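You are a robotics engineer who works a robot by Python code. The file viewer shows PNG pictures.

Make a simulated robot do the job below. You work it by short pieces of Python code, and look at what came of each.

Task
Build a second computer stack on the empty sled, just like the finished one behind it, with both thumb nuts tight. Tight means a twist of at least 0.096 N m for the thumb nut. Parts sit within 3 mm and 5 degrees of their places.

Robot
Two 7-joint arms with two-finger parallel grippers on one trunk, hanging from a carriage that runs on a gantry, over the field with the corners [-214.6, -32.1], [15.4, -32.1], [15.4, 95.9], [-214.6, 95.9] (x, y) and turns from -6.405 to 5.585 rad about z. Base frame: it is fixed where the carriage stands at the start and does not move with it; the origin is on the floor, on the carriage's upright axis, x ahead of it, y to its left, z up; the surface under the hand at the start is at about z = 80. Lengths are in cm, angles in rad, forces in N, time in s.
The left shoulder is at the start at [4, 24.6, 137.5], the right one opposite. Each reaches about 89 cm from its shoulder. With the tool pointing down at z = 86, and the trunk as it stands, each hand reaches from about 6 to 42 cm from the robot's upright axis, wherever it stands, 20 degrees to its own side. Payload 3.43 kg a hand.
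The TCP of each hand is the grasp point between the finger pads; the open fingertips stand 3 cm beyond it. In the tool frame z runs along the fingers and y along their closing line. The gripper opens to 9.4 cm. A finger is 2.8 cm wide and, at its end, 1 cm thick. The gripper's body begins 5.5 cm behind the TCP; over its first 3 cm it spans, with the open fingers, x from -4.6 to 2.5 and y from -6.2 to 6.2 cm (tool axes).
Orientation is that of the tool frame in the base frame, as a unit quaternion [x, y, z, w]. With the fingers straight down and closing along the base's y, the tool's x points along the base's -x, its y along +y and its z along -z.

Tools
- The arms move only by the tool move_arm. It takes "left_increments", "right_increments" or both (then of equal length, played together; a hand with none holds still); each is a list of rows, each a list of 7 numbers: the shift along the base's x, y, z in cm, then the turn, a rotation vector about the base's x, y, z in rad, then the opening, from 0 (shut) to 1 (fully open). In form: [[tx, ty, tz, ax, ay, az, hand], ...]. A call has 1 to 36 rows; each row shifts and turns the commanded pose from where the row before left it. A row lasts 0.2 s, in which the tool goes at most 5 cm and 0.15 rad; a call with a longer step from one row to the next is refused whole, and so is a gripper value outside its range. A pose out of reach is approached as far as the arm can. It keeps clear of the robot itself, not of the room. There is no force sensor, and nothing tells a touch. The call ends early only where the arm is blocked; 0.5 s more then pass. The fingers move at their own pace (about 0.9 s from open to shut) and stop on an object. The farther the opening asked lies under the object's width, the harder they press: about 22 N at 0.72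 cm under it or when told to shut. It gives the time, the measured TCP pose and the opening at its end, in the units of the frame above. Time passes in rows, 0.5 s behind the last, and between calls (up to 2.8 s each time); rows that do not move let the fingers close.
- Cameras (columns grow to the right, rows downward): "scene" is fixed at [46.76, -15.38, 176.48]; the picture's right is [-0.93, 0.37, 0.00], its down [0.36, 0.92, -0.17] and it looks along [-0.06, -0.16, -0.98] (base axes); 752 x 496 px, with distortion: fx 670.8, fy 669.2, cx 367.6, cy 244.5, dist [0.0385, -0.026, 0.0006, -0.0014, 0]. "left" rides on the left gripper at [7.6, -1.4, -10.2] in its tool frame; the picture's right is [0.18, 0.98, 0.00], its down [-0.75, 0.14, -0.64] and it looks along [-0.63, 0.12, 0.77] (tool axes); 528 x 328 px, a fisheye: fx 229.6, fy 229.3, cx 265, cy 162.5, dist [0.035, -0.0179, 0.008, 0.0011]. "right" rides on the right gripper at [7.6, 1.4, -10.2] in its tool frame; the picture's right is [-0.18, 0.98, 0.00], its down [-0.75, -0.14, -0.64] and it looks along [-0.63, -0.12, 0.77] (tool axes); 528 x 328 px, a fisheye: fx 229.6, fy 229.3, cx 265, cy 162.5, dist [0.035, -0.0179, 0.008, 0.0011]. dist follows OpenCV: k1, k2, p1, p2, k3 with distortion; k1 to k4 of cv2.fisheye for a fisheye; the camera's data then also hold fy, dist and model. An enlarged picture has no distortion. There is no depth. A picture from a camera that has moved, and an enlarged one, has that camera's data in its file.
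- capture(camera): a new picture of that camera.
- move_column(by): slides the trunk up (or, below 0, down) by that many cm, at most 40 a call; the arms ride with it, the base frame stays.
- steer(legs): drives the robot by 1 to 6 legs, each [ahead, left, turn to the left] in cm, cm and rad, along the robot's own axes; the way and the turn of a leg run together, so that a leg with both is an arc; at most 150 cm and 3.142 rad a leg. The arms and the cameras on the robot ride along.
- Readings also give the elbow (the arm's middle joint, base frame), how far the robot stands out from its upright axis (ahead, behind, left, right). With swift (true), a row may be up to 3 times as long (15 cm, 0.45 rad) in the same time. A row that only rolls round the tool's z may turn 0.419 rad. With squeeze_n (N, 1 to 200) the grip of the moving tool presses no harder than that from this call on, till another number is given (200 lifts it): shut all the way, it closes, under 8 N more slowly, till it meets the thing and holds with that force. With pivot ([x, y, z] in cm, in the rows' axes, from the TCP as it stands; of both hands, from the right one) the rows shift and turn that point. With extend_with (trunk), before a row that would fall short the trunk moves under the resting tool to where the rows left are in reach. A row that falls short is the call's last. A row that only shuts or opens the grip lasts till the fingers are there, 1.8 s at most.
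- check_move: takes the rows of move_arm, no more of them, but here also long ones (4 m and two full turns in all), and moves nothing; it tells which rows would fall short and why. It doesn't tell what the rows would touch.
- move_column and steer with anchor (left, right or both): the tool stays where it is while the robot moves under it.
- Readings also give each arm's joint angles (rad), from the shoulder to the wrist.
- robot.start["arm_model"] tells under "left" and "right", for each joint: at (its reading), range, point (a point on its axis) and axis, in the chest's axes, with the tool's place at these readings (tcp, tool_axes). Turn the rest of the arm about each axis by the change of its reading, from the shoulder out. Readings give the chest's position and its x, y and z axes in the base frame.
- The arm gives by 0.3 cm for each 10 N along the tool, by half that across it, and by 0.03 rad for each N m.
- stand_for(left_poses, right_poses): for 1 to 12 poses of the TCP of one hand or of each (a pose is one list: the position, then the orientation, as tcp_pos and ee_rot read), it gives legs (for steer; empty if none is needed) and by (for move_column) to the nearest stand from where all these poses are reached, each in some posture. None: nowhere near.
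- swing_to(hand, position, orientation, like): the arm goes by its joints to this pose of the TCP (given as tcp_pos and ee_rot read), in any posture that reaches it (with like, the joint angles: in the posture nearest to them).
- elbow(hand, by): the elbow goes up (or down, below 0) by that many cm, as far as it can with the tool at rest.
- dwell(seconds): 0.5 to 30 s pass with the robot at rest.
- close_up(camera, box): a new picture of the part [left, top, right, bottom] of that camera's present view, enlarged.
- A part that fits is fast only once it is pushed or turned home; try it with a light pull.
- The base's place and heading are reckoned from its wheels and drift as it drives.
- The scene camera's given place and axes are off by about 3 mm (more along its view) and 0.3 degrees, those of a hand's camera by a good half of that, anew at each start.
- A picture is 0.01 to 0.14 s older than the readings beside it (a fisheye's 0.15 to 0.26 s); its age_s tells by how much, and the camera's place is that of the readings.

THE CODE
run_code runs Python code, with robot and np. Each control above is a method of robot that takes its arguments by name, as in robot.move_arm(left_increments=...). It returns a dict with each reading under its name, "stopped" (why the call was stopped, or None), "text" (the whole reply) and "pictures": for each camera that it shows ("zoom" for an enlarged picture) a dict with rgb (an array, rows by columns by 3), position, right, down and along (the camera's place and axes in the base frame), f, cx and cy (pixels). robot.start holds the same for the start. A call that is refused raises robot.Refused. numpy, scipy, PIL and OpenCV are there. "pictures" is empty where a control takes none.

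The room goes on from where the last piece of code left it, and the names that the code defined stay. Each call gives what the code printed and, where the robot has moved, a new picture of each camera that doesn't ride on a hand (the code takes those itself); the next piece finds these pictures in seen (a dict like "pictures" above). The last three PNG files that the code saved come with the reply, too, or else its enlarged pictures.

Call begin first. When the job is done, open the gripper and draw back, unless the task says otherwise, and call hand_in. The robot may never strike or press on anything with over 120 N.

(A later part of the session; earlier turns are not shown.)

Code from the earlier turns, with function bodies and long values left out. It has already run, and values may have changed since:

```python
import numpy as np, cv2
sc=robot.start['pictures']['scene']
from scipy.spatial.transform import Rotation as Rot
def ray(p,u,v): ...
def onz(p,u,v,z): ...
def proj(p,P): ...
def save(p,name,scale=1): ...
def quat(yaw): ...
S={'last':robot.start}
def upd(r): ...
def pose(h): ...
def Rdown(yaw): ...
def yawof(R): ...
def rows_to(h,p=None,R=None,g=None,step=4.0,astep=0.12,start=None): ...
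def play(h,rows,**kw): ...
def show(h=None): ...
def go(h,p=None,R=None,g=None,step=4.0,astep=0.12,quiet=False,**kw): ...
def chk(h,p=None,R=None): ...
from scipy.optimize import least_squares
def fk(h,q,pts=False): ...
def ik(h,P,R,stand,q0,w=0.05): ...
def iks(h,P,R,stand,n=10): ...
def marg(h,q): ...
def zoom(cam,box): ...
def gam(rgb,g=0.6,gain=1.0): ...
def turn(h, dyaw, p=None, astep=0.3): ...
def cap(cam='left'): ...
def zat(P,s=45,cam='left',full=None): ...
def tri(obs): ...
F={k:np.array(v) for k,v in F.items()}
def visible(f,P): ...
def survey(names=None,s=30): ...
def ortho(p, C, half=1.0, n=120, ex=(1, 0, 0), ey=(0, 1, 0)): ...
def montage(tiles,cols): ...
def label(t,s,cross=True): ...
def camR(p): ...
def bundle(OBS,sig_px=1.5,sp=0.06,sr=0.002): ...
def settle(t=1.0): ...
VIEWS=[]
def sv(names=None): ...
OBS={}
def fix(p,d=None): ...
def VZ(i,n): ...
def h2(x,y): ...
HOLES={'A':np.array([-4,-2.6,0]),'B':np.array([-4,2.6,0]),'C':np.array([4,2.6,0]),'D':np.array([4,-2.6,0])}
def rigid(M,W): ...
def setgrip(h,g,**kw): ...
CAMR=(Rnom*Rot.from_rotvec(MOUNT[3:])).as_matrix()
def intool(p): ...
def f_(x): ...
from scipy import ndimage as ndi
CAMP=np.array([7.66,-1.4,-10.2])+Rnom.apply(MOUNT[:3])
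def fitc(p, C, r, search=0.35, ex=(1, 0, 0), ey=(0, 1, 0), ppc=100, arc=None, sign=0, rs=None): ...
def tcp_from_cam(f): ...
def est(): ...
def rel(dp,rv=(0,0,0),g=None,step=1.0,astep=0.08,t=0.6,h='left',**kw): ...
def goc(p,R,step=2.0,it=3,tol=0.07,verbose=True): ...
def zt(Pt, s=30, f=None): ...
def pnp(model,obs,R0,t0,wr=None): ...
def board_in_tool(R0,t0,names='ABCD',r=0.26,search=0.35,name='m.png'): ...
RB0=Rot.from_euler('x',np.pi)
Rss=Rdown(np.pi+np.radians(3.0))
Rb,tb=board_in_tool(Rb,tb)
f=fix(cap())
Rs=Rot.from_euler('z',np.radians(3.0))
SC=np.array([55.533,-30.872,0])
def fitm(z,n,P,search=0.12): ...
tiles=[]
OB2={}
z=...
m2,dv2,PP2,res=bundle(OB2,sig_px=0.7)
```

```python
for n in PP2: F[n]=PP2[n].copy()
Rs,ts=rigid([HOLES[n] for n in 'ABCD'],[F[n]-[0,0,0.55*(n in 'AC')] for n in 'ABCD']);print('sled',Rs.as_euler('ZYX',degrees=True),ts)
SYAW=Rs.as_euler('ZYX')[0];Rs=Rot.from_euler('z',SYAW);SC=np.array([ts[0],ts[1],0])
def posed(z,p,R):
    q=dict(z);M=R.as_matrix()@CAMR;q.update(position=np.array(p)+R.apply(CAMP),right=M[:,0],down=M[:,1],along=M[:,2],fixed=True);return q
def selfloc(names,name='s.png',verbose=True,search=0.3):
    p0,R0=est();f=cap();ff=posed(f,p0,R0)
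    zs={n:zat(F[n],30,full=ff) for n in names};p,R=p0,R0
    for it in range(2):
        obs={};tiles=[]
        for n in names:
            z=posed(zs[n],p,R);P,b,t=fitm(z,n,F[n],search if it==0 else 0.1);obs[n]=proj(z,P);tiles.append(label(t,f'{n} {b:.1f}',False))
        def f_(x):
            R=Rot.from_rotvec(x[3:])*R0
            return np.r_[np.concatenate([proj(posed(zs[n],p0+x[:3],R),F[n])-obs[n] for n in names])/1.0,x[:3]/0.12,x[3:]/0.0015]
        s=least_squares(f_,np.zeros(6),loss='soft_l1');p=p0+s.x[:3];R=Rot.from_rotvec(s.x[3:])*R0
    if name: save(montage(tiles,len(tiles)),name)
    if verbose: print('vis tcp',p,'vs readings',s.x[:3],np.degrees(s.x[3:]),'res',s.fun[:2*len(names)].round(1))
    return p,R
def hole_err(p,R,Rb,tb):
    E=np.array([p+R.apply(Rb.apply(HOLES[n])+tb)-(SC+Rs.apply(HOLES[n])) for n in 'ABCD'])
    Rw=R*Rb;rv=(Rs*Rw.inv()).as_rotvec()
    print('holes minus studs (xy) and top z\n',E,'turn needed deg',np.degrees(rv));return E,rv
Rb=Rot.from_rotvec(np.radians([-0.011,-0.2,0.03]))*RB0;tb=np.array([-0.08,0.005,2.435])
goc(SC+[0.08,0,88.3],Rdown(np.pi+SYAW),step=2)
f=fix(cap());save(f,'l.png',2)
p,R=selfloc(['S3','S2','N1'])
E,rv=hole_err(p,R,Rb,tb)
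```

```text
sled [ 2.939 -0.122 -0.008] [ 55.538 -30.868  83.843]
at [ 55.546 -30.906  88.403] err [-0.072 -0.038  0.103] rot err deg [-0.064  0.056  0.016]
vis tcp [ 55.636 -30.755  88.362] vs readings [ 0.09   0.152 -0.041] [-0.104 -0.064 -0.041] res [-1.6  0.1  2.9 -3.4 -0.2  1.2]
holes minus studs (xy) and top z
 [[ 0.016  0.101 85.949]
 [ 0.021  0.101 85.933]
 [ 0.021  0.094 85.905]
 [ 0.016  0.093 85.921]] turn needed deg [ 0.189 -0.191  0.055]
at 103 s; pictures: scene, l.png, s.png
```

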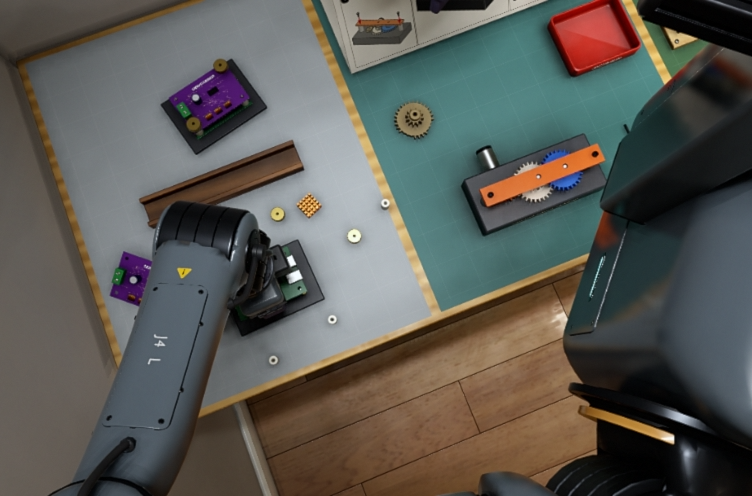

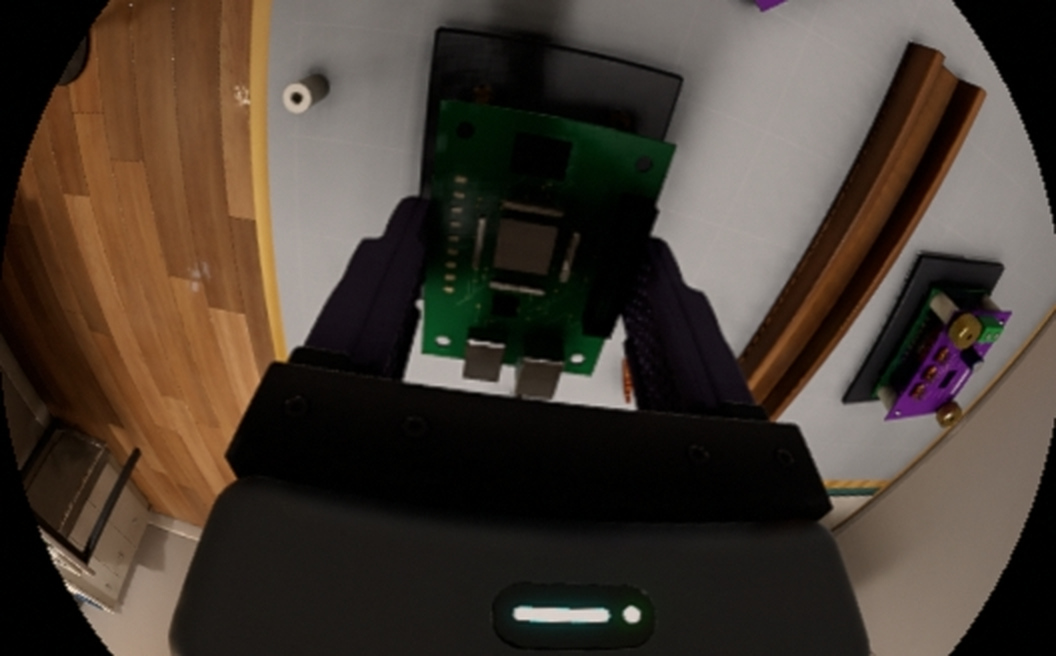

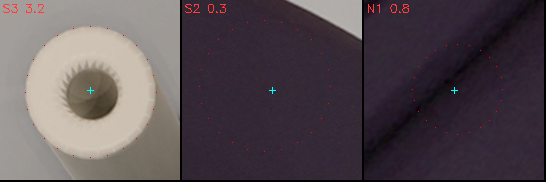

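```python
def edge_fit(p,P0,P1,nrm,search=0.25,n=40,sign=0):
    # offsets (along nrm) of the strongest edge near the segment P0-P1, at both ends
    P0,P1,nrm=map(np.array,(P0,P1,nrm));t=np.linspace(0,1,n);s=np.arange(-search,search,0.005)
    P=P0+t[:,None,None]*(P1-P0)+s[None,:,None]*nrm
    q=P-np.array(p['position']);zc=q@np.array(p['along'])
    u=p['cx']+p['f']*(q@np.array(p['right']))/zc;v=p['cy']+p['f']*(q@np.array(p['down']))/zc
    im=cv2.remap(np.ascontiguousarray(p['rgb']).astype(np.float32),u.astype(np.float32),v.astype(np.float32),cv2.INTER_CUBIC)
    g=ndi.gaussian_filter1d(im,3,axis=1,order=1)
    g=np.linalg.norm(g,axis=2) if sign==0 else sign*g.mean(2)
    o=s[g.argmax(1)];ok=np.ones(n,bool)
    for it in range(3):
        c=np.polyfit(t[ok],o[ok],1);r=o-np.polyval(c,t);ok=np.abs(r)<max(0.012,2*np.median(np.abs(r)))
    return np.polyval(c,0),np.polyval(c,1),np.median(np.abs(r))
def SP(x,y,z): return SC+Rs.apply([x,y,0])+[0,0,z]
p,R=selfloc(['S3'])
ff=posed(cap(),p,R);z=posed(zat(SP(4.5,0,81),70,full=ff),p,R)
o1=gam(ortho(z,SP(3,0,81.3),5.5,1101,Rs.apply([1,0,0]),Rs.apply([0,1,0])),0.45)
for x,y in ((650,290),(650,810)): cv2.drawMarker(o1,(x,y),(255,0,0),cv2.MARKER_CROSS,10,1)
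save(o1[:,400:1000],'o.png')
ex,ey=Rs.apply([1,0,0]),Rs.apply([0,1,0])
print('y+',edge_fit(z,SP(4,4.7,80.6),SP(6,4.7,80.6),ey,sign=1));print('y-',edge_fit(z,SP(4,-4.7,80.6),SP(6,-4.7,80.6),-ey,sign=1));print('x+',edge_fit(z,SP(6.3,-4,80.6),SP(6.3,4,80.6),ex,0.4,sign=1))
# sled outline in earlier calibrated pictures
for i,V in enumerate(VIEWS):
    for n in 'ABCD':
        if n in V['z'] and i in (2,5,6,10):
            zz=fix(V['z'][n],dv2[i]);sx,sy=np.sign(HOLES[n][:2])
            a=edge_fit(zz,SP(sx*3.6,sy*4.7,80.6),SP(sx*4.6,sy*4.7,80.6),sy*ey,sign=1);b=edge_fit(zz,SP(sx*6.3,sy*2.2,80.6),SP(sx*6.3,sy*3,80.6),sx*ex,0.4,sign=1)
            print(i,n,'cam',Rs.inv().apply(zz['position']-SC).round(1),'y',np.round(a,3),'x',np.round(b,3))
```

```text
vis tcp [ 55.662 -30.786  88.419] vs readings [0.116 0.12  0.016] [ 0.006 -0.005 -0.005] res [-0.1 -0.1]
y+ (np.float64(0.07245731707317099), np.float64(0.07904268292682955), np.float64(0.0017401500938086303))
y- (np.float64(0.09122560975609786), np.float64(0.10152439024390274), np.float64(0.001320356472795499))
x+ (np.float64(0.11213414634146379), np.float64(0.095615853658537), np.float64(0.0033883677298311363))
2 A cam [ -7.1  -1.9 101. ] y [0.095 0.095 0.   ] x [0.088 0.09  0.001]
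2 B cam [ -7.1  -1.9 101. ] y [0.08  0.081 0.001] x [0.098 0.099 0.002]
2 C cam [ -7.1  -1.9 101. ] y [0.049 0.043 0.002] x [0.066 0.067 0.002]
2 D cam [ -7.1  -1.9 101. ] y [0.082 0.083 0.002] x [0.067 0.071 0.001]
5 A cam [  0.8  -5.  101. ] y [0.131 0.134 0.002] x [0.076 0.077 0.001]
5 B cam [  0.8  -5.  101. ] y [0.077 0.084 0.002] x [0.072 0.075 0.002]
5 C cam [  0.8  -5.  101. ] y [0.069 0.07  0.004] x [0.065 0.066 0.   ]
5 D cam [  0.8  -5.  101. ] y [0.123 0.121 0.002] x [0.079 0.082 0.001]
6 A cam [  6.1   2.1 101.3] y [0.075 0.077 0.001] x [0.069 0.067 0.002]
6 B cam [  6.1   2.1 101.3] y [0.08 0.08 0.  ] x [0.08  0.079 0.001]
6 C cam [  6.1   2.1 101.3] y [0.083 0.074 0.002] x [-0.065 -0.315  0.028]
6 D cam [  6.1   2.1 101.3] y [0.08 0.08 0.  ] x [0.09  0.091 0.   ]
10 A cam [ -1.3   6.9 101. ] y [0.081 0.091 0.003] x [0.069 0.071 0.001]
10 B cam [ -1.3   6.9 101. ] y [0.159 0.159 0.001] x [0.084 0.085 0.   ]
10 C cam [ -1.3   6.9 101. ] y [0.135 0.127 0.036] x [0.061 0.06  0.   ]
10 D cam [ -1.3   6.9 101. ] y [0.069 0.067 0.003] x [0.061 0.058 0.001]
at 103 s; pictures: s.png, o.png
```

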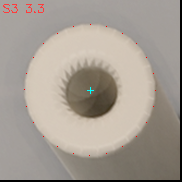

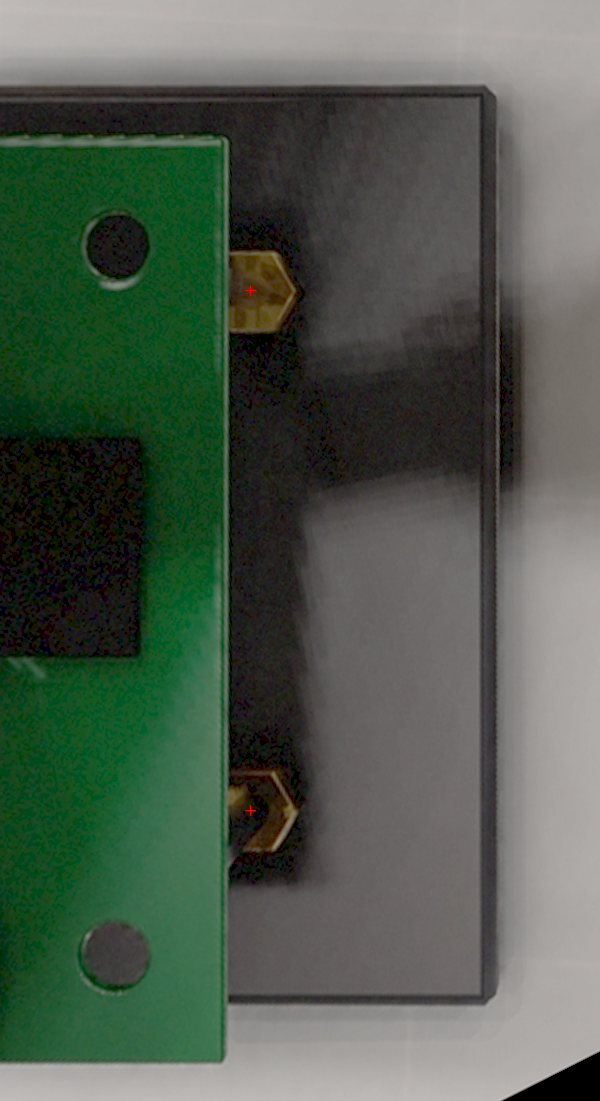

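```python
def align_board(ztop,marks,Rb,tb,it=4,tol=0.025,loc=None):
    for k in range(it+1):
        p,R=selfloc(marks,verbose=False) if loc is None else loc()
        c=p+R.apply(tb);Rw=R*Rb;rv=(Rs*Rw.inv()).as_rotvec();d=SC+[0,0,ztop]-c
        print(k,'need',d,'turn',np.degrees(rv))
        if k==it or (np.abs(d[:2]).max()<tol and abs(d[2])<0.08 and np.abs(rv).max()<0.004): break
        if np.abs(rv).max()<0.003: rv=np.zeros(3)
        rel(d-np.cross(rv,R.apply(tb)),rv,step=0.4)
    return p,R
p,R=align_board(85.2,['S3'],Rb,tb,it=3)
p,R=align_board(84.85,['S3'],Rb,tb,it=3)
def look_holes(p,R,Rb,tb,name='h.png',half=0.6):
    f=cap();ff=posed(f,p,R);tiles=[];t2=[]
    for n in 'ABCD':
        H=p+R.apply(Rb.apply(HOLES[n])+tb);z=posed(zat(H,30,full=ff),p,R)
        t=gam(ortho(z,H,half,240,Rs.apply([1,0,0]),Rs.apply([0,1,0])),0.5)
        # where the stud tip should appear in this plane
        d=F[n]-z['position'];Q=z['position']+d*(H[2]-z['position'][2])/d[2];q=Rs.inv().apply(Q-H)
        cv2.drawMarker(t,(int(round(119.5+q[0]*119.5/half)),int(round(119.5-q[1]*119.5/half))),(0,255,255),cv2.MARKER_TILTED_CROSS,8,1)
        tiles.append(label(t,n))
    save(montage(tiles,4),name)
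look_holes(p,R,Rb,tb)
```

```text
0 need [-0.043 -0.071 -0.784] turn [ 0.079 -0.249  0.02 ]
1 need [-0.009  0.1   -0.105] turn [ 0.132 -0.26   0.01 ]
2 need [0.009 0.09  0.051] turn [-0.236  0.388  0.034]
3 need [ 0.057 -0.066 -0.021] turn [ 0.048 -0.259  0.063]
0 need [ 0.057 -0.066 -0.371] turn [ 0.048 -0.259  0.063]
1 need [-0.04  -0.017  0.122] turn [0.298 0.166 0.078]
2 need [ 0.045 -0.071 -0.017] turn [-0.352 -0.084 -0.007]
3 need [-0.042  0.092 -0.127] turn [ 0.086  0.08  -0.309]
at 110 s; pictures: scene, s.png, h.png
```

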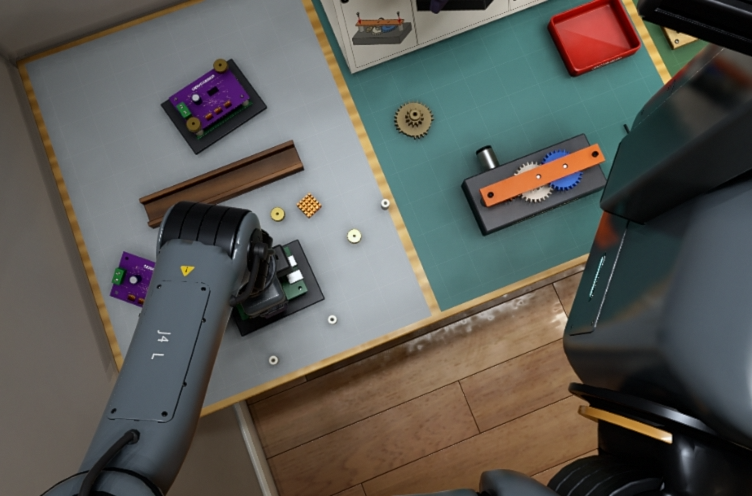

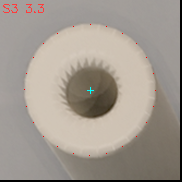

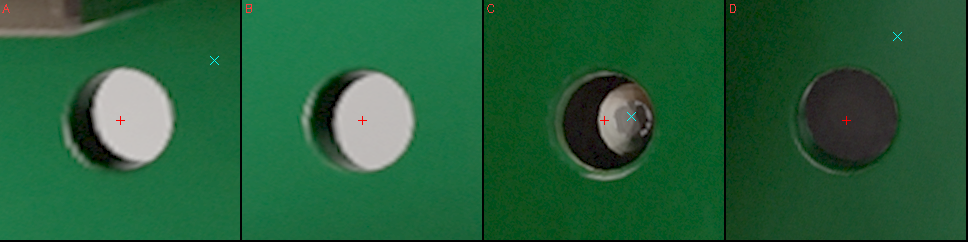

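```python
def sled_edges(cam):
    # edge segments (sled frame) -> world, with the height of the silhouette as seen from cam
    c=Rs.inv().apply(cam-SC);E={}
    for sy in (1,-1):
        zz=80.0 if sy*c[1]>4.9 else 80.6
        for sx in (1,-1): E[f'y{sy:+d}x{sx:+d}']=(SP(sx*4.0,sy*4.777,zz),SP(sx*6.0,sy*4.777,zz),sy*Rs.apply([0,1,0]))
    for sx in (1,-1):
        zz=80.0 if sx*c[0]>6.5 else 80.6
        E[f'x{sx:+d}']=(SP(sx*6.367,-4.2,zz),SP(sx*6.367,4.2,zz),sx*Rs.apply([1,0,0]))
    return E
def loc2(marks=('S3',),edges=('y+1x+1','y-1x+1','x+1'),verbose=True):
    p0,R0=est();f=cap();ff=posed(f,p0,R0);E=sled_edges(ff['position'])
    zs={n:zat(F[n],30,full=ff) for n in marks}
    for e in edges: zs[e]=zat((E[e][0]+E[e][1])/2,30 if e[0]=='y' else 62,full=ff)
    p,R=p0,R0
    for it in range(2):
        obs={};tiles=[];q=[]
        for n in marks:
            z=posed(zs[n],p,R);P,b,t=fitm(z,n,F[n],0.3 if it==0 else 0.1);obs[n]=proj(z,P);tiles.append(label(t,f'{n} {b:.1f}',False));q.append(round(float(b),1))
        for e in edges:
            z=posed(zs[e],p,R);a,b,r=edge_fit(z,*E[e],0.35 if it==0 else 0.15,sign=1);obs[e]=(proj(z,E[e][0]+a*E[e][2]),proj(z,E[e][1]+b*E[e][2]));q.append(round(float(r),3))
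        def f_(x):
            R=Rot.from_rotvec(x[3:])*R0;r=[]
            for n in marks:
                z=posed(zs[n],p0+x[:3],R);r+=list((onz(z,*obs[n],F[n][2])-F[n])[:2]/0.015)
            for e in edges:
                z=posed(zs[e],p0+x[:3],R)
                for k in (0,1): r.append((onz(z,*obs[e][k],E[e][k][2])-E[e][k])@E[e][2]/0.01)
            return np.r_[r,x[:3]/0.1,x[3:]/0.0015]
        s=least_squares(f_,np.zeros(6),loss='soft_l1');p=p0+s.x[:3];R=Rot.from_rotvec(s.x[3:])*R0
    loc2.tiles=tiles
    if verbose: print('  vis',p,'vs readings',s.x[:3],np.degrees(s.x[3:]),'res',s.fun[:-6].round(1),q)
    return p,R
p,R=loc2();E,rv=hole_err(p,R,Rb,tb)
settle(1.0)
p,R=loc2();E,rv=hole_err(p,R,Rb,tb)
Rb2,tb2=board_in_tool(Rb,tb,search=0.15)
```

```text
vis [ 55.644 -30.928  87.337] vs readings [ 0.019  0.029 -0.077] [0.037 0.003 0.008] res [ 1.  -0.7  0.5  0.5 -0.   0.6  0.2 -0.9] [3.2, 0.0, 0.001, 0.003]
holes minus studs (xy) and top z
 [[ 0.054 -0.092 84.899]
 [ 0.025 -0.094 84.894]
 [ 0.022 -0.049 84.904]
 [ 0.051 -0.048 84.909]] turn needed deg [ 0.05   0.076 -0.319]
  vis [ 55.638 -30.938  87.34 ] vs readings [ 0.014  0.024 -0.074] [0.036 0.003 0.006] res [ 1.  -0.7  0.5  0.5 -0.1  0.7  0.3 -1.1] [3.2, 0.0, 0.001, 0.003]
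holes minus studs (xy) and top z
 [[ 0.048 -0.102 84.903]
 [ 0.02  -0.103 84.897]
 [ 0.017 -0.059 84.908]
 [ 0.046 -0.058 84.913]] turn needed deg [ 0.051  0.075 -0.316]
board in tool t [-0.083  0.011  2.449] rot vs square [ 0.095 -0.345  0.071] rms px 0.06
at 111 s; pictures: scene, m.png
```

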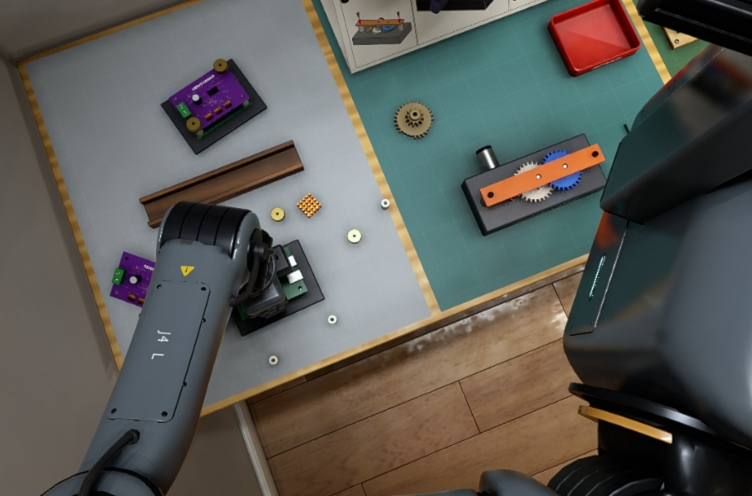

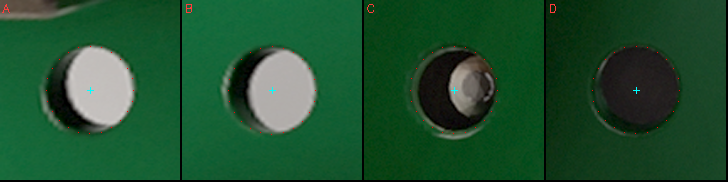

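```python
Rb,tb=Rb2,tb2
def align_board(ztop,Rb,tb,loc,it=4,tol=0.03,gain=0.8,tilt=True):
    for k in range(it+1):
        p,R=loc()
        c=p+R.apply(tb);Rw=R*Rb;rv=(Rs*Rw.inv()).as_rotvec();d=SC+[0,0,ztop]-c
        print(k,'need',d,'turn',np.degrees(rv))
        if k==it or (np.abs(d[:2]).max()<tol and abs(d[2])<0.08 and abs(rv[2])<0.003 and (not tilt or np.abs(rv).max()<0.009)): break
        rv[:2]*=(np.abs(rv[:2])>0.007)*tilt;rv[2]*=abs(rv[2])>0.002
        rv*=gain;d=np.where(np.abs(d)<0.15,gain*d,d)
        rel(d-np.cross(rv,R.apply(tb)),rv,step=0.4)
    return p,R
p,R=align_board(84.8,Rb,tb,loc2,it=5)
look_holes(p,R,Rb,tb)
```

```text
vis [ 55.638 -30.938  87.34 ] vs readings [ 0.014  0.024 -0.074] [0.037 0.003 0.007] res [ 1.1 -0.7  0.5  0.5 -0.   0.6  0.2 -1. ] [3.2, 0.0, 0.001, 0.003]
0 need [-0.03   0.087 -0.091] turn [-0.047 -0.075 -0.276]
  vis [ 55.632 -30.936  87.223] vs readings [ 0.     0.034 -0.033] [0.045 0.004 0.029] res [ 1.2 -0.9  0.5  0.6 -0.1  0.9  0.1 -0.7] [3.2, 0.0, 0.001, 0.001]
1 need [-0.025  0.084  0.027] turn [-0.045 -0.047  0.251]
  vis [ 55.581 -30.79   87.311] vs readings [-0.008 -0.019 -0.03 ] [0.029 0.004 0.001] res [ 1.  -0.6  0.3  0.7 -0.2  0.7  0.3 -1. ] [3.2, 0.001, 0.001, 0.003]
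2 need [ 0.024 -0.061 -0.061] turn [-0.043 -0.033 -0.28 ]
  vis [ 55.57  -30.811  87.284] vs readings [ 0.072 -0.02  -0.057] [ 0.024  0.001 -0.022] res [ 0.6 -0.7  0.3  0.6 -0.2  0.7  0.4 -1.2] [3.2, 0.001, 0.001, 0.003]
3 need [ 0.037 -0.044 -0.034] turn [-0.122 -0.041  0.221]
  vis [ 55.55  -30.794  87.15 ] vs readings [ 0.05 -0.02 -0.04] [ 0.023  0.002 -0.027] res [ 0.7 -0.6  0.2  0.7 -0.2  0.7  0.4 -1.3] [3.2, 0.002, 0.001, 0.002]
4 need [ 0.054 -0.058  0.099] turn [-0.071  0.005 -0.302]
  vis [ 55.616 -30.924  87.243] vs readings [ 0.027  0.003 -0.028] [ 0.034  0.001 -0.007] res [ 0.9 -0.8  0.5  0.5 -0.1  0.7  0.4 -1.3] [3.2, 0.0, 0.001, 0.003]
5 need [-0.008  0.073  0.006] turn [-0.041 -0.066  0.199]
at 117 s; pictures: scene, h.png
```

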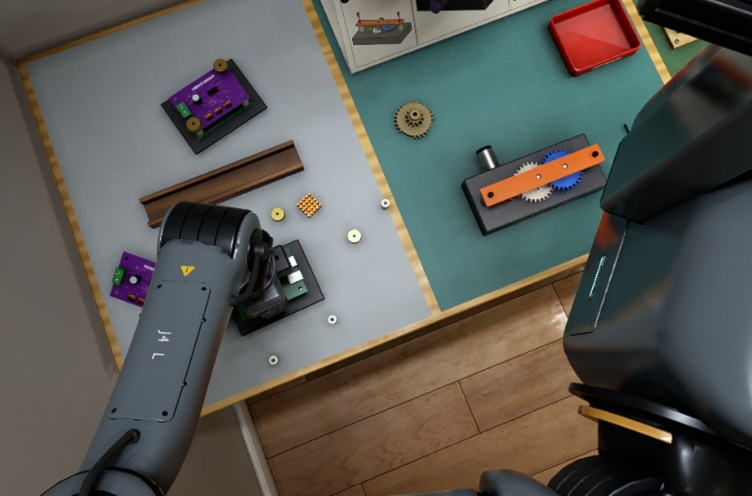

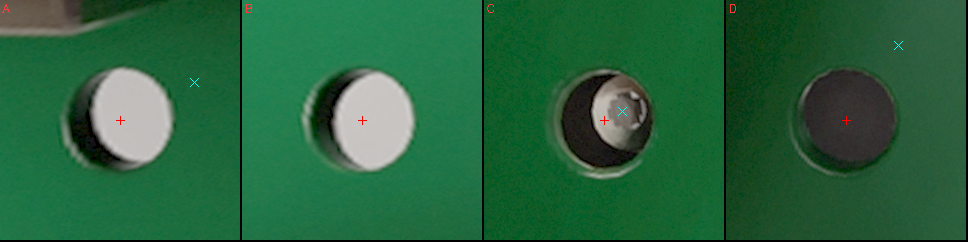

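```python
rel([0,0.02,-0.25],step=0.13)
p,R=loc2();E,rv=hole_err(p,R,Rb,tb);look_holes(p,R,Rb,tb,'h1.png')
if np.abs(E[:,:2]).max()<0.12:
    rel([0,0,-0.4],step=0.13)
    p,R=loc2();E,rv=hole_err(p,R,Rb,tb);look_holes(p,R,Rb,tb,'h2.png')
    Rb2,tb2=board_in_tool(Rb,tb,search=0.15)
```

```text
vis [ 55.738 -30.878  86.942] vs readings [ 0.083 -0.019 -0.01 ] [ 0.029 -0.    -0.025] res [ 0.6 -1.   0.5  0.5 -0.2  0.7  0.4 -1.2] [3.3, 0.0, 0.001, 0.003]
holes minus studs (xy) and top z
 [[ 0.124 -0.011 84.487]
 [ 0.14  -0.01  84.497]
 [ 0.142 -0.036 84.497]
 [ 0.125 -0.037 84.487]] turn needed deg [-0.11  -0.005  0.185]
at 118 s; pictures: scene, h1.png
```

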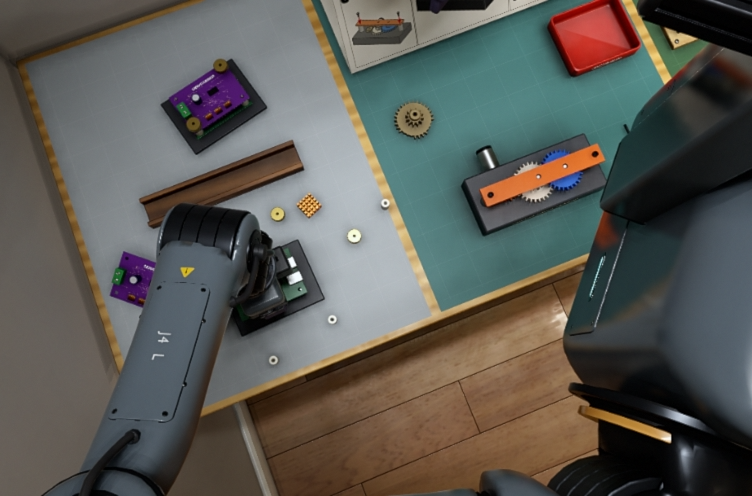

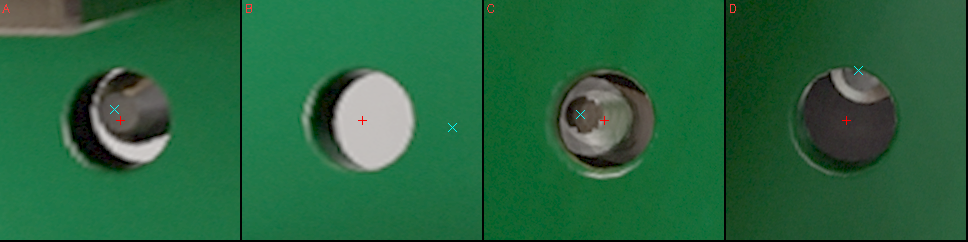

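```python
rel([-0.07,0,0]);p,R=loc2();E,rv=hole_err(p,R,Rb,tb)
rel([0,0,-0.35],step=0.12)
p,R=loc2();E,rv=hole_err(p,R,Rb,tb);look_holes(p,R,Rb,tb,'h1.png')
Rb2,tb2=board_in_tool(Rb,tb,search=0.15)
```

```text
vis [ 55.638 -30.833  86.935] vs readings [ 0.03  -0.03   0.028] [ 0.026 -0.    -0.019] res [ 0.7 -0.8  0.3  0.5 -0.2  0.7  0.4 -1.3] [3.2, 0.001, 0.001, 0.003]
holes minus studs (xy) and top z
 [[ 0.022  0.034 84.484]
 [ 0.041  0.035 84.491]
 [ 0.042  0.006 84.486]
 [ 0.023  0.005 84.48 ]] turn needed deg [-0.069 -0.036  0.206]
  vis [ 55.621 -30.905  86.724] vs readings [ 0.098  0.009 -0.017] [ 0.038 -0.002 -0.003] res [ 0.9 -0.9  0.5  0.5 -0.1  0.7  0.3 -1.1] [3.2, 0.0, 0.001, 0.002]
holes minus studs (xy) and top z
 [[ 0.004 -0.037 84.272]
 [ 0.024 -0.036 84.279]
 [ 0.026 -0.067 84.276]
 [ 0.006 -0.068 84.268]] turn needed deg [-0.078 -0.03   0.219]
board in tool t [-0.086  0.013  2.442] rot vs square [ 0.178 -0.215  0.069] rms px 0.49
at 121 s; pictures: scene, h1.png, m.png
```

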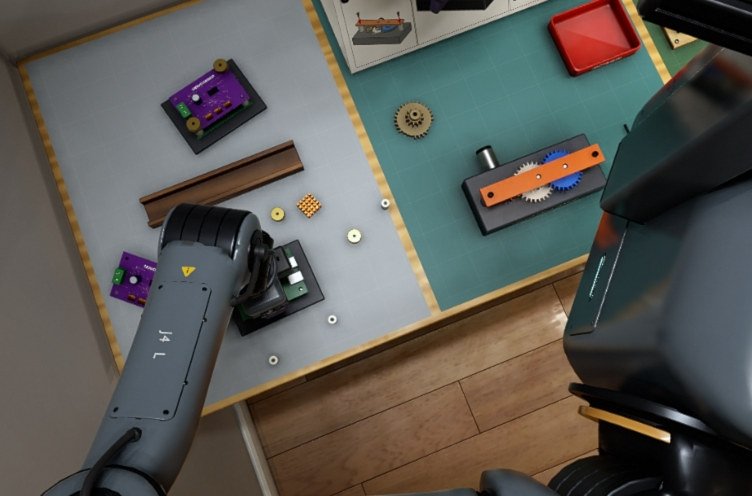

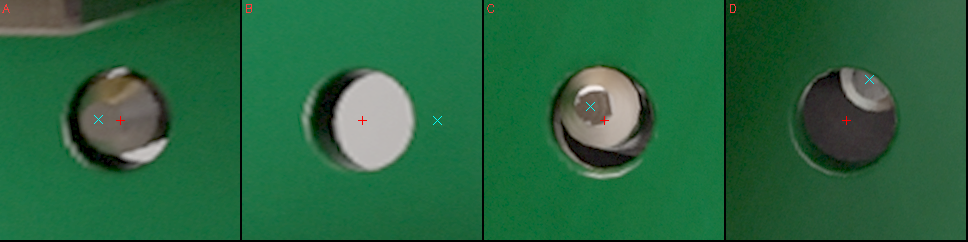

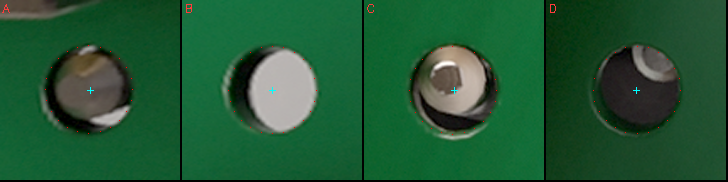

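```python
def board_err(p,R,Rb,tb):
    c=p+R.apply(tb);return c-SC,np.degrees((Rs*(R*Rb).inv()).as_rotvec())
for k in range(7):
    d,rv=board_err(p,R,Rb,tb)
    if d[2]<82.0: break
    dz=-0.45
    rel([-0.5*d[0],-0.5*d[1],dz],step=0.15,t=0.5)
    p,R=loc2(verbose=False);d2,rv=board_err(p,R,Rb,tb);print(k,d2,rv,'moved',d2[2]-d[2])
    if d2[2]-d[2]>dz+0.25: print('lagging');break
look_holes(p,R,Rb,tb,'h1.png')
z=zt(tb,105);save(gam(z['rgb']),'z.png',2)
```

```text
0 [ 0.032 -0.006 83.754] [-0.125 -0.006  0.202] moved -0.5194238195266507
1 [ 0.056 -0.053 83.287] [-0.115 -0.03   0.177] moved -0.4677178484382267
2 [ 0.072  0.048 82.929] [ 0.046 -0.072  0.095] moved -0.35731379248022677
3 [-0.003  0.037 82.491] [-0.028 -0.04   0.165] moved -0.43818850605788384
4 [-0.03  -0.057 82.104] [-0.107 -0.075  0.158] moved -0.3876123945119332
5 [-0.031  0.008 81.587] [-0.098 -0.037  0.206] moved -0.5162465565712893
at 130 s; pictures: scene, h1.png, z.png
```

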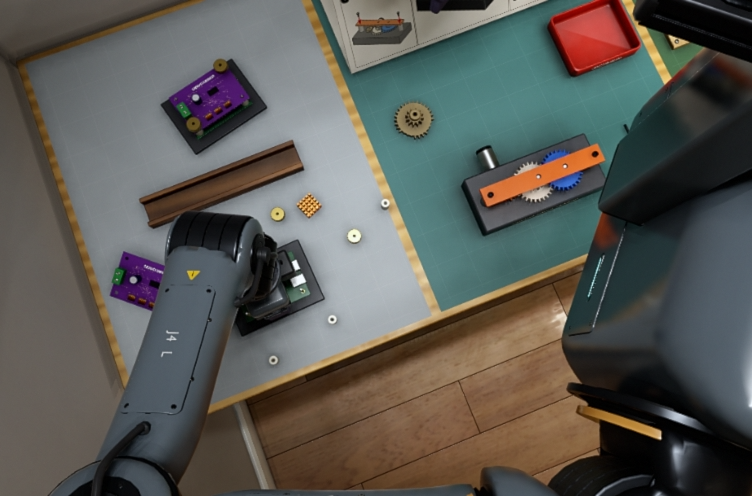

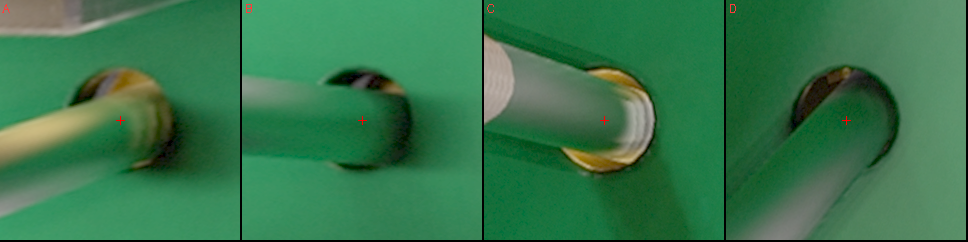

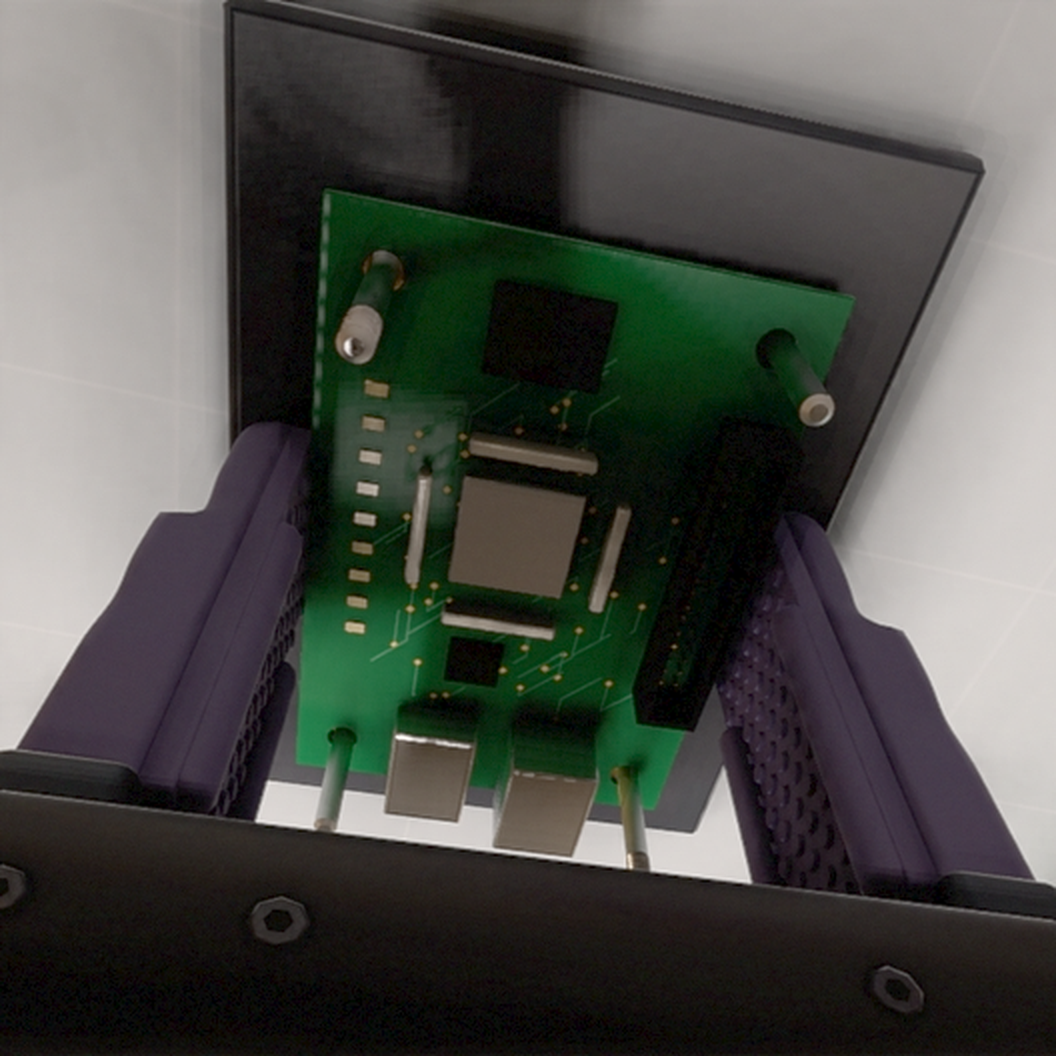

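```python
for k in range(2):
    rel([0,0,-0.1],t=0.5);p,R=loc2(verbose=False);print(board_err(p,R,Rb,tb),S['last']['left_tcp_pos'])
setgrip('left',0.85);settle(0.5)
p,R=loc2(verbose=False);print(board_err(p,R,Rb,tb))
rel([0,0,1.5],step=0.5);rel([0,0,4.5],step=1.5)
p,R=loc2()
ff=posed(cap(),p,R);z=posed(zat(SP(0,0,81.5),85,full=ff),p,R)
o=ortho(z,SP(0,0,81.46),5.5,1101,Rs.apply([1,0,0]),Rs.apply([0,1,0]));save(gam(o),'o.png');GT2=o
```

```text
(array([ 0.047, -0.032, 81.447]), array([-0.073, -0.   ,  0.212])) [55.62, -30.91, 83.98]
(array([ 0.042, -0.032, 81.445]), array([-0.076, -0.005,  0.215])) [55.61, -30.9, 83.98]
(array([ 0.042, -0.029, 81.35 ]), array([-0.006, -0.025,  0.182]))
  vis [ 55.62  -30.769  89.856] vs readings [ 0.032  0.062 -0.024] [ 0.021 -0.004  0.   ] res [ 0.9 -0.  -0.5  0.9 -0.3  0.6  0.3 -1.1] [3.2, 0.002, 0.001, 0.003]
at 136 s; pictures: scene, o.png
```

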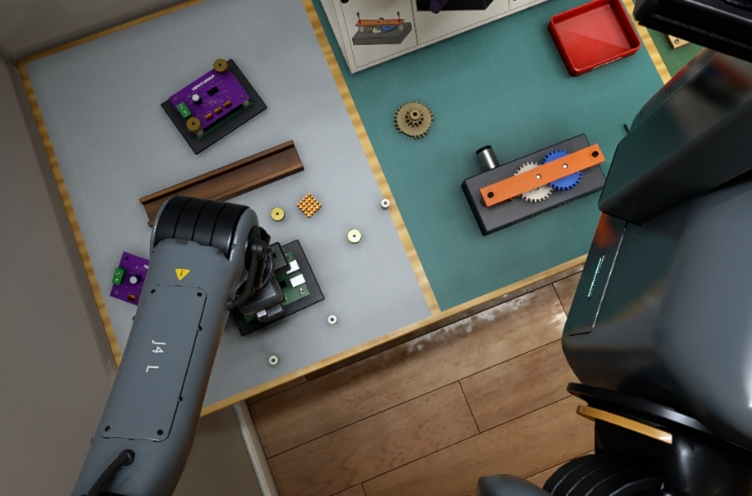

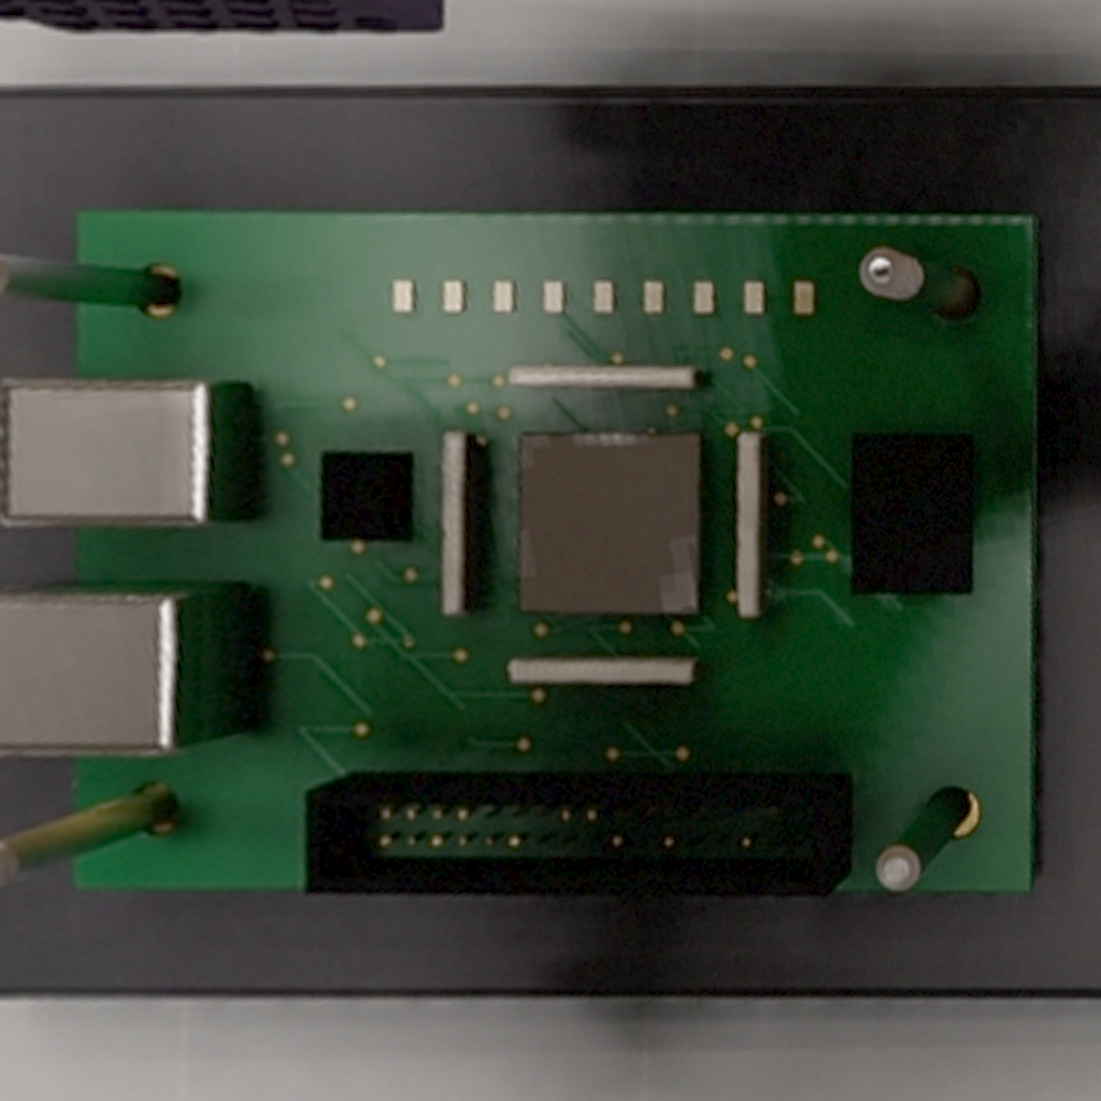

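```python
ids=[i for i,V in enumerate(VIEWS) if 'HS' in V['z']];print(ids)
HZ={i:fix(VIEWS[i]['z']['HS'],dv2[i]) for i in ids}
for i in ids: print(i,HZ[i]['position'])
tiles=[label(gam(ortho(HZ[i],[46.1,-40.0,81.3],2.2,353)),f'v{i}') for i in ids]
save(montage(tiles,3),'m.png')
```

```text
[3, 4, 7, 9, 11]
3 [ 44.199 -47.889 102.292]
4 [ 51.61  -51.778 102.152]
7 [ 49.793 -33.483 101.25 ]
9 [ 50.553 -37.327 102.308]
11 [ 66.466 -29.538 101.009]
at 136 s; pictures: m.png
```

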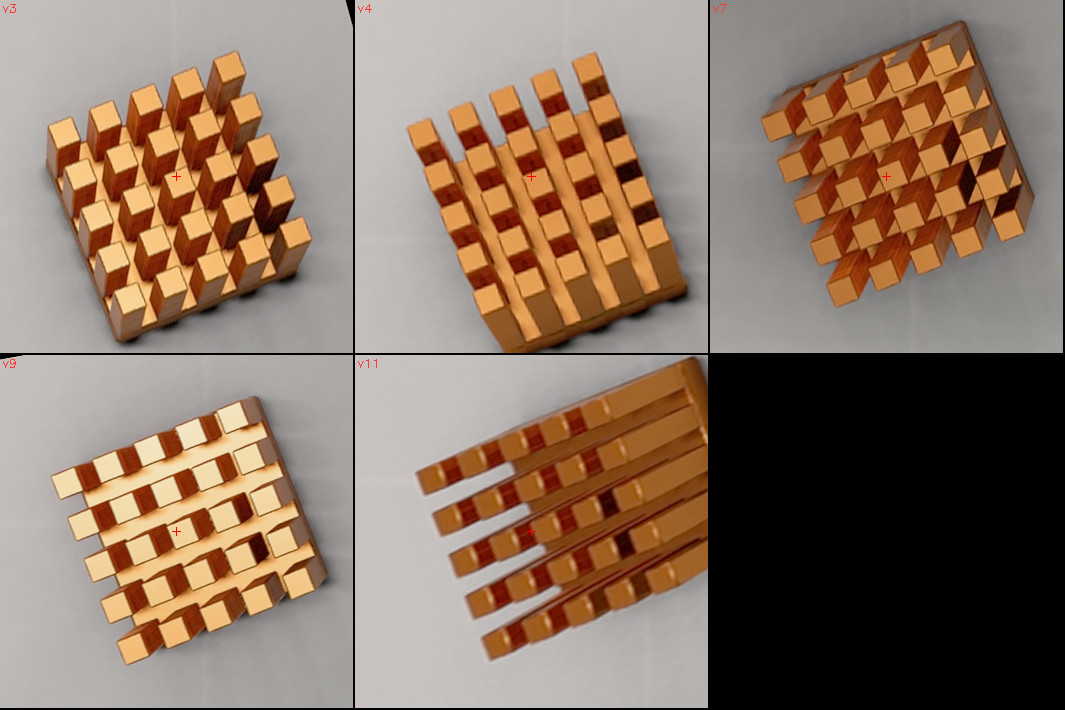

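```python
from scipy.optimize import minimize
def sled_edges(cam):
    c=Rs.inv().apply(cam-SC);E={}
    for sy in (1,-1):
        zz=80.0 if sy*c[1]>4.9 else 80.6
        for sx in (1,-1): E[f'y{sy:+d}x{sx:+d}']=(SP(sx*4.0,sy*4.777,zz),SP(sx*6.0,sy*4.777,zz),sy*Rs.apply([0,1,0]))
    for sx in (1,-1):
        zz=80.0 if sx*c[0]>6.5 else 80.6
        E[f'x{sx:+d}']=(SP(sx*6.367,-4.2,zz),SP(sx*6.367,4.2,zz),sx*Rs.apply([1,0,0]))
        for sy in (1,-1): E[f'x{sx:+d}y{sy:+d}']=(SP(sx*6.367,sy*2.2,zz),SP(sx*6.367,sy*4.3,zz),sx*Rs.apply([1,0,0]))
    return E
def grid_model(pitch=0.5675,w=0.33):
    P=[];N=[]
    for i in range(-2,3):
        for j in range(-2,3):
            for nx,ny in ((1,0),(-1,0),(0,1),(0,-1)):
                for t in (-0.1,0,0.1):
                    P.append([i*pitch+nx*w/2+t*ny,j*pitch+ny*w/2+t*nx,0]);N.append([nx,ny,0])
    return np.array(P),np.array(N,float)
def projN(p,P):
    q=P-np.array(p['position']);zc=q@np.array(p['along'])
    return np.c_[p['cx']+p['f']*(q@np.array(p['right']))/zc,p['cy']+p['f']*(q@np.array(p['down']))/zc]
def fit_edges(z,M,N,R0,t0,free=(0,1,5),search=0.25,name=None,signed=True):
    im=gam(z['rgb']).astype(np.float32).mean(2)
    def mk(s): return cv2.GaussianBlur(im,(0,0),s)
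    def pose_(x):
        v=np.zeros(6);v[list(free)]=x;return R0*Rot.from_rotvec(v[3:]*0.5),t0+R0.apply(v[:3])
    def sc_(x,g,d):
        R,t=pose_(x);a=projN(z,R.apply(M-N*d)+t);b=projN(z,R.apply(M+N*d)+t)
        va=ndi.map_coordinates(g,[a[:,1],a[:,0]],order=1,mode='nearest');vb=ndi.map_coordinates(g,[b[:,1],b[:,0]],order=1,mode='nearest')
        dv_=va-vb
        return -np.mean(np.sign(dv_)*np.sqrt(np.abs(dv_))) if signed else -np.mean(np.sqrt(np.abs(dv_)))
    g=mk(1.5);best=min(((sc_(np.r_[a,b,np.zeros(len(free)-2)],g,0.035),a,b) for a in np.arange(-search,search+.01,.04) for b in np.arange(-search,search+.01,.04)))
    x=np.r_[best[1],best[2],np.zeros(len(free)-2)]
    for s,d in ((1.5,0.035),(0.7,0.02)):
        g=mk(s);r=minimize(sc_,x,args=(g,d),method='Nelder-Mead',options=dict(initial_simplex=np.vstack([x,x+0.03*np.eye(len(x))]),xatol=1e-3,fatol=1e-4));x=r.x
    R,t=pose_(x)
    if name:
        v=cv2.resize(gam(z['rgb']),None,fx=1.5,fy=1.5,interpolation=cv2.INTER_CUBIC)
        for u in projN(z,R.apply(M)+t): cv2.circle(v,(int(round((u[0]+.5)*1.5-.5)),int(round((u[1]+.5)*1.5-.5))),1,(0,0,255),-1)
        save(v,name)
    return R,t,-r.fun
GM,GN=grid_model()
HS=np.array([46.15,-40.03,81.1]);Rh=Rot.from_euler('z',np.radians(21.6))
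for i in (3,7,9):
    R,t,s=fit_edges(HZ[i],GM,GN,Rh,HS,search=0.12);print(i,R.as_euler('ZYX',degrees=True),t,s)
setgrip('left',0.48)
goc(HS+[0,0,7.5],Rdown(np.pi+np.radians(21.6)),step=3,it=2)
goc(HS+[0,0,4.0],Rdown(np.pi+np.radians(21.6)),step=1.5,it=2)
p,R=est();z=zt(R.inv().apply(HS-p),35)
Rht,tht,s=fit_edges(z,GM,GN,R.inv()*Rh,R.inv().apply(HS-p),free=(0,1,2,5),name='z.png');print(tht,np.degrees((Rht*RB0.inv()).as_rotvec()),s,R.inv().apply(HS-p))
```

```text
3 [21.56  0.    0.  ] [ 46.152 -40.011  81.1  ] 5.929025173187256
7 [21.739  0.     0.   ] [ 46.134 -40.052  81.1  ] 4.179336071014404
9 [21.722  0.     0.   ] [ 46.135 -40.038  81.1  ] 5.399876117706299
at [ 46.248 -40.094  88.734] err [ 0.098 -0.064  0.134] rot err deg [-0.327  0.011  0.34 ]
at [ 46.142 -39.922  85.107] err [-0.008  0.108  0.007] rot err deg [ 0.304 -0.233  0.294]
[-0.064 -0.143  3.983] [-0.197 -0.329  0.175] 0.20814628899097443 [-0.056  0.117  4.006]
at 143 s; pictures: scene, z.png
```

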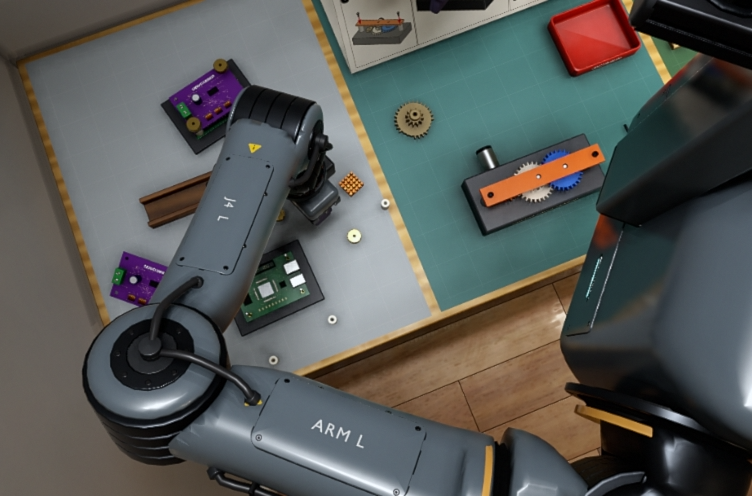

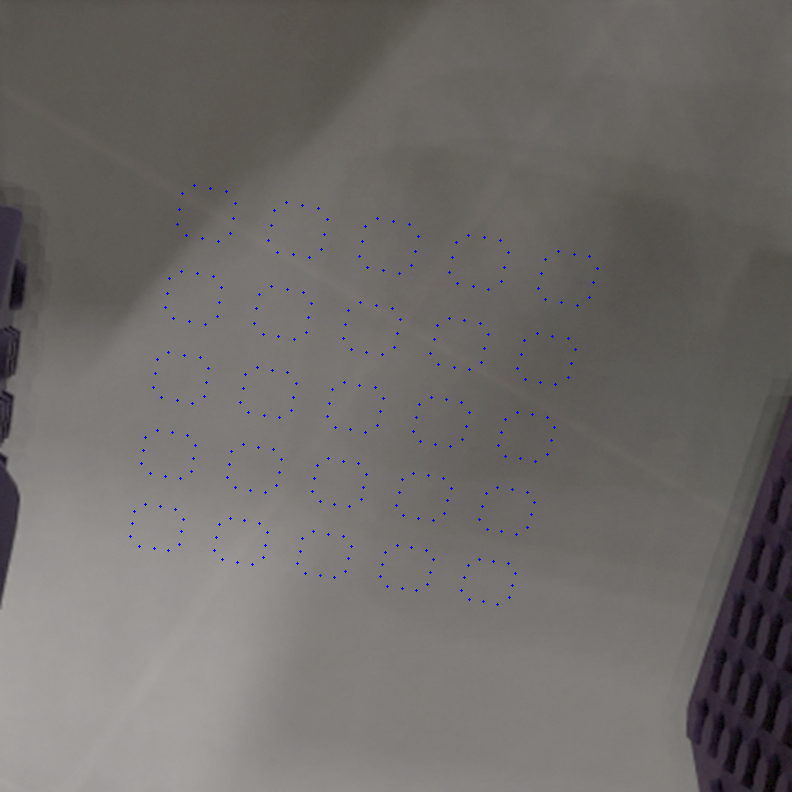

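```python
rel([0,0,5],step=1.5)
f=fix(cap());save(f,'l.png',2)
z=zoom('scene',[260,150,410,260]);save(z,'z.png')
print(onz(seen['scene'],350.5,184,81.1),onz(sc,309,204,81.1))
show()
```

```text
[ 39.547 -40.342  81.1  ] [ 46.274 -39.765  81.1  ]
left [ 46.18 -39.91  89.89] yaw -158.10 z [0.003, 0.005, -1.0] w 4.49 q [1.623, 0.162, -2.0, 1.754, -1.154, -0.023, 1.129] elb [61.72, -19.45, 128.61] t 144.9
right [ 28.12 -52.58 112.78] yaw 31.80 z [-0.001, 0.002, -1.0] w 9.42 q [-0.66, 2.436, 0.915, 2.337, -1.11, 0.473, 1.789] elb [1.35, -61.71, 148.44] t 144.9
at 145 s; pictures: scene, l.png, z.png
```

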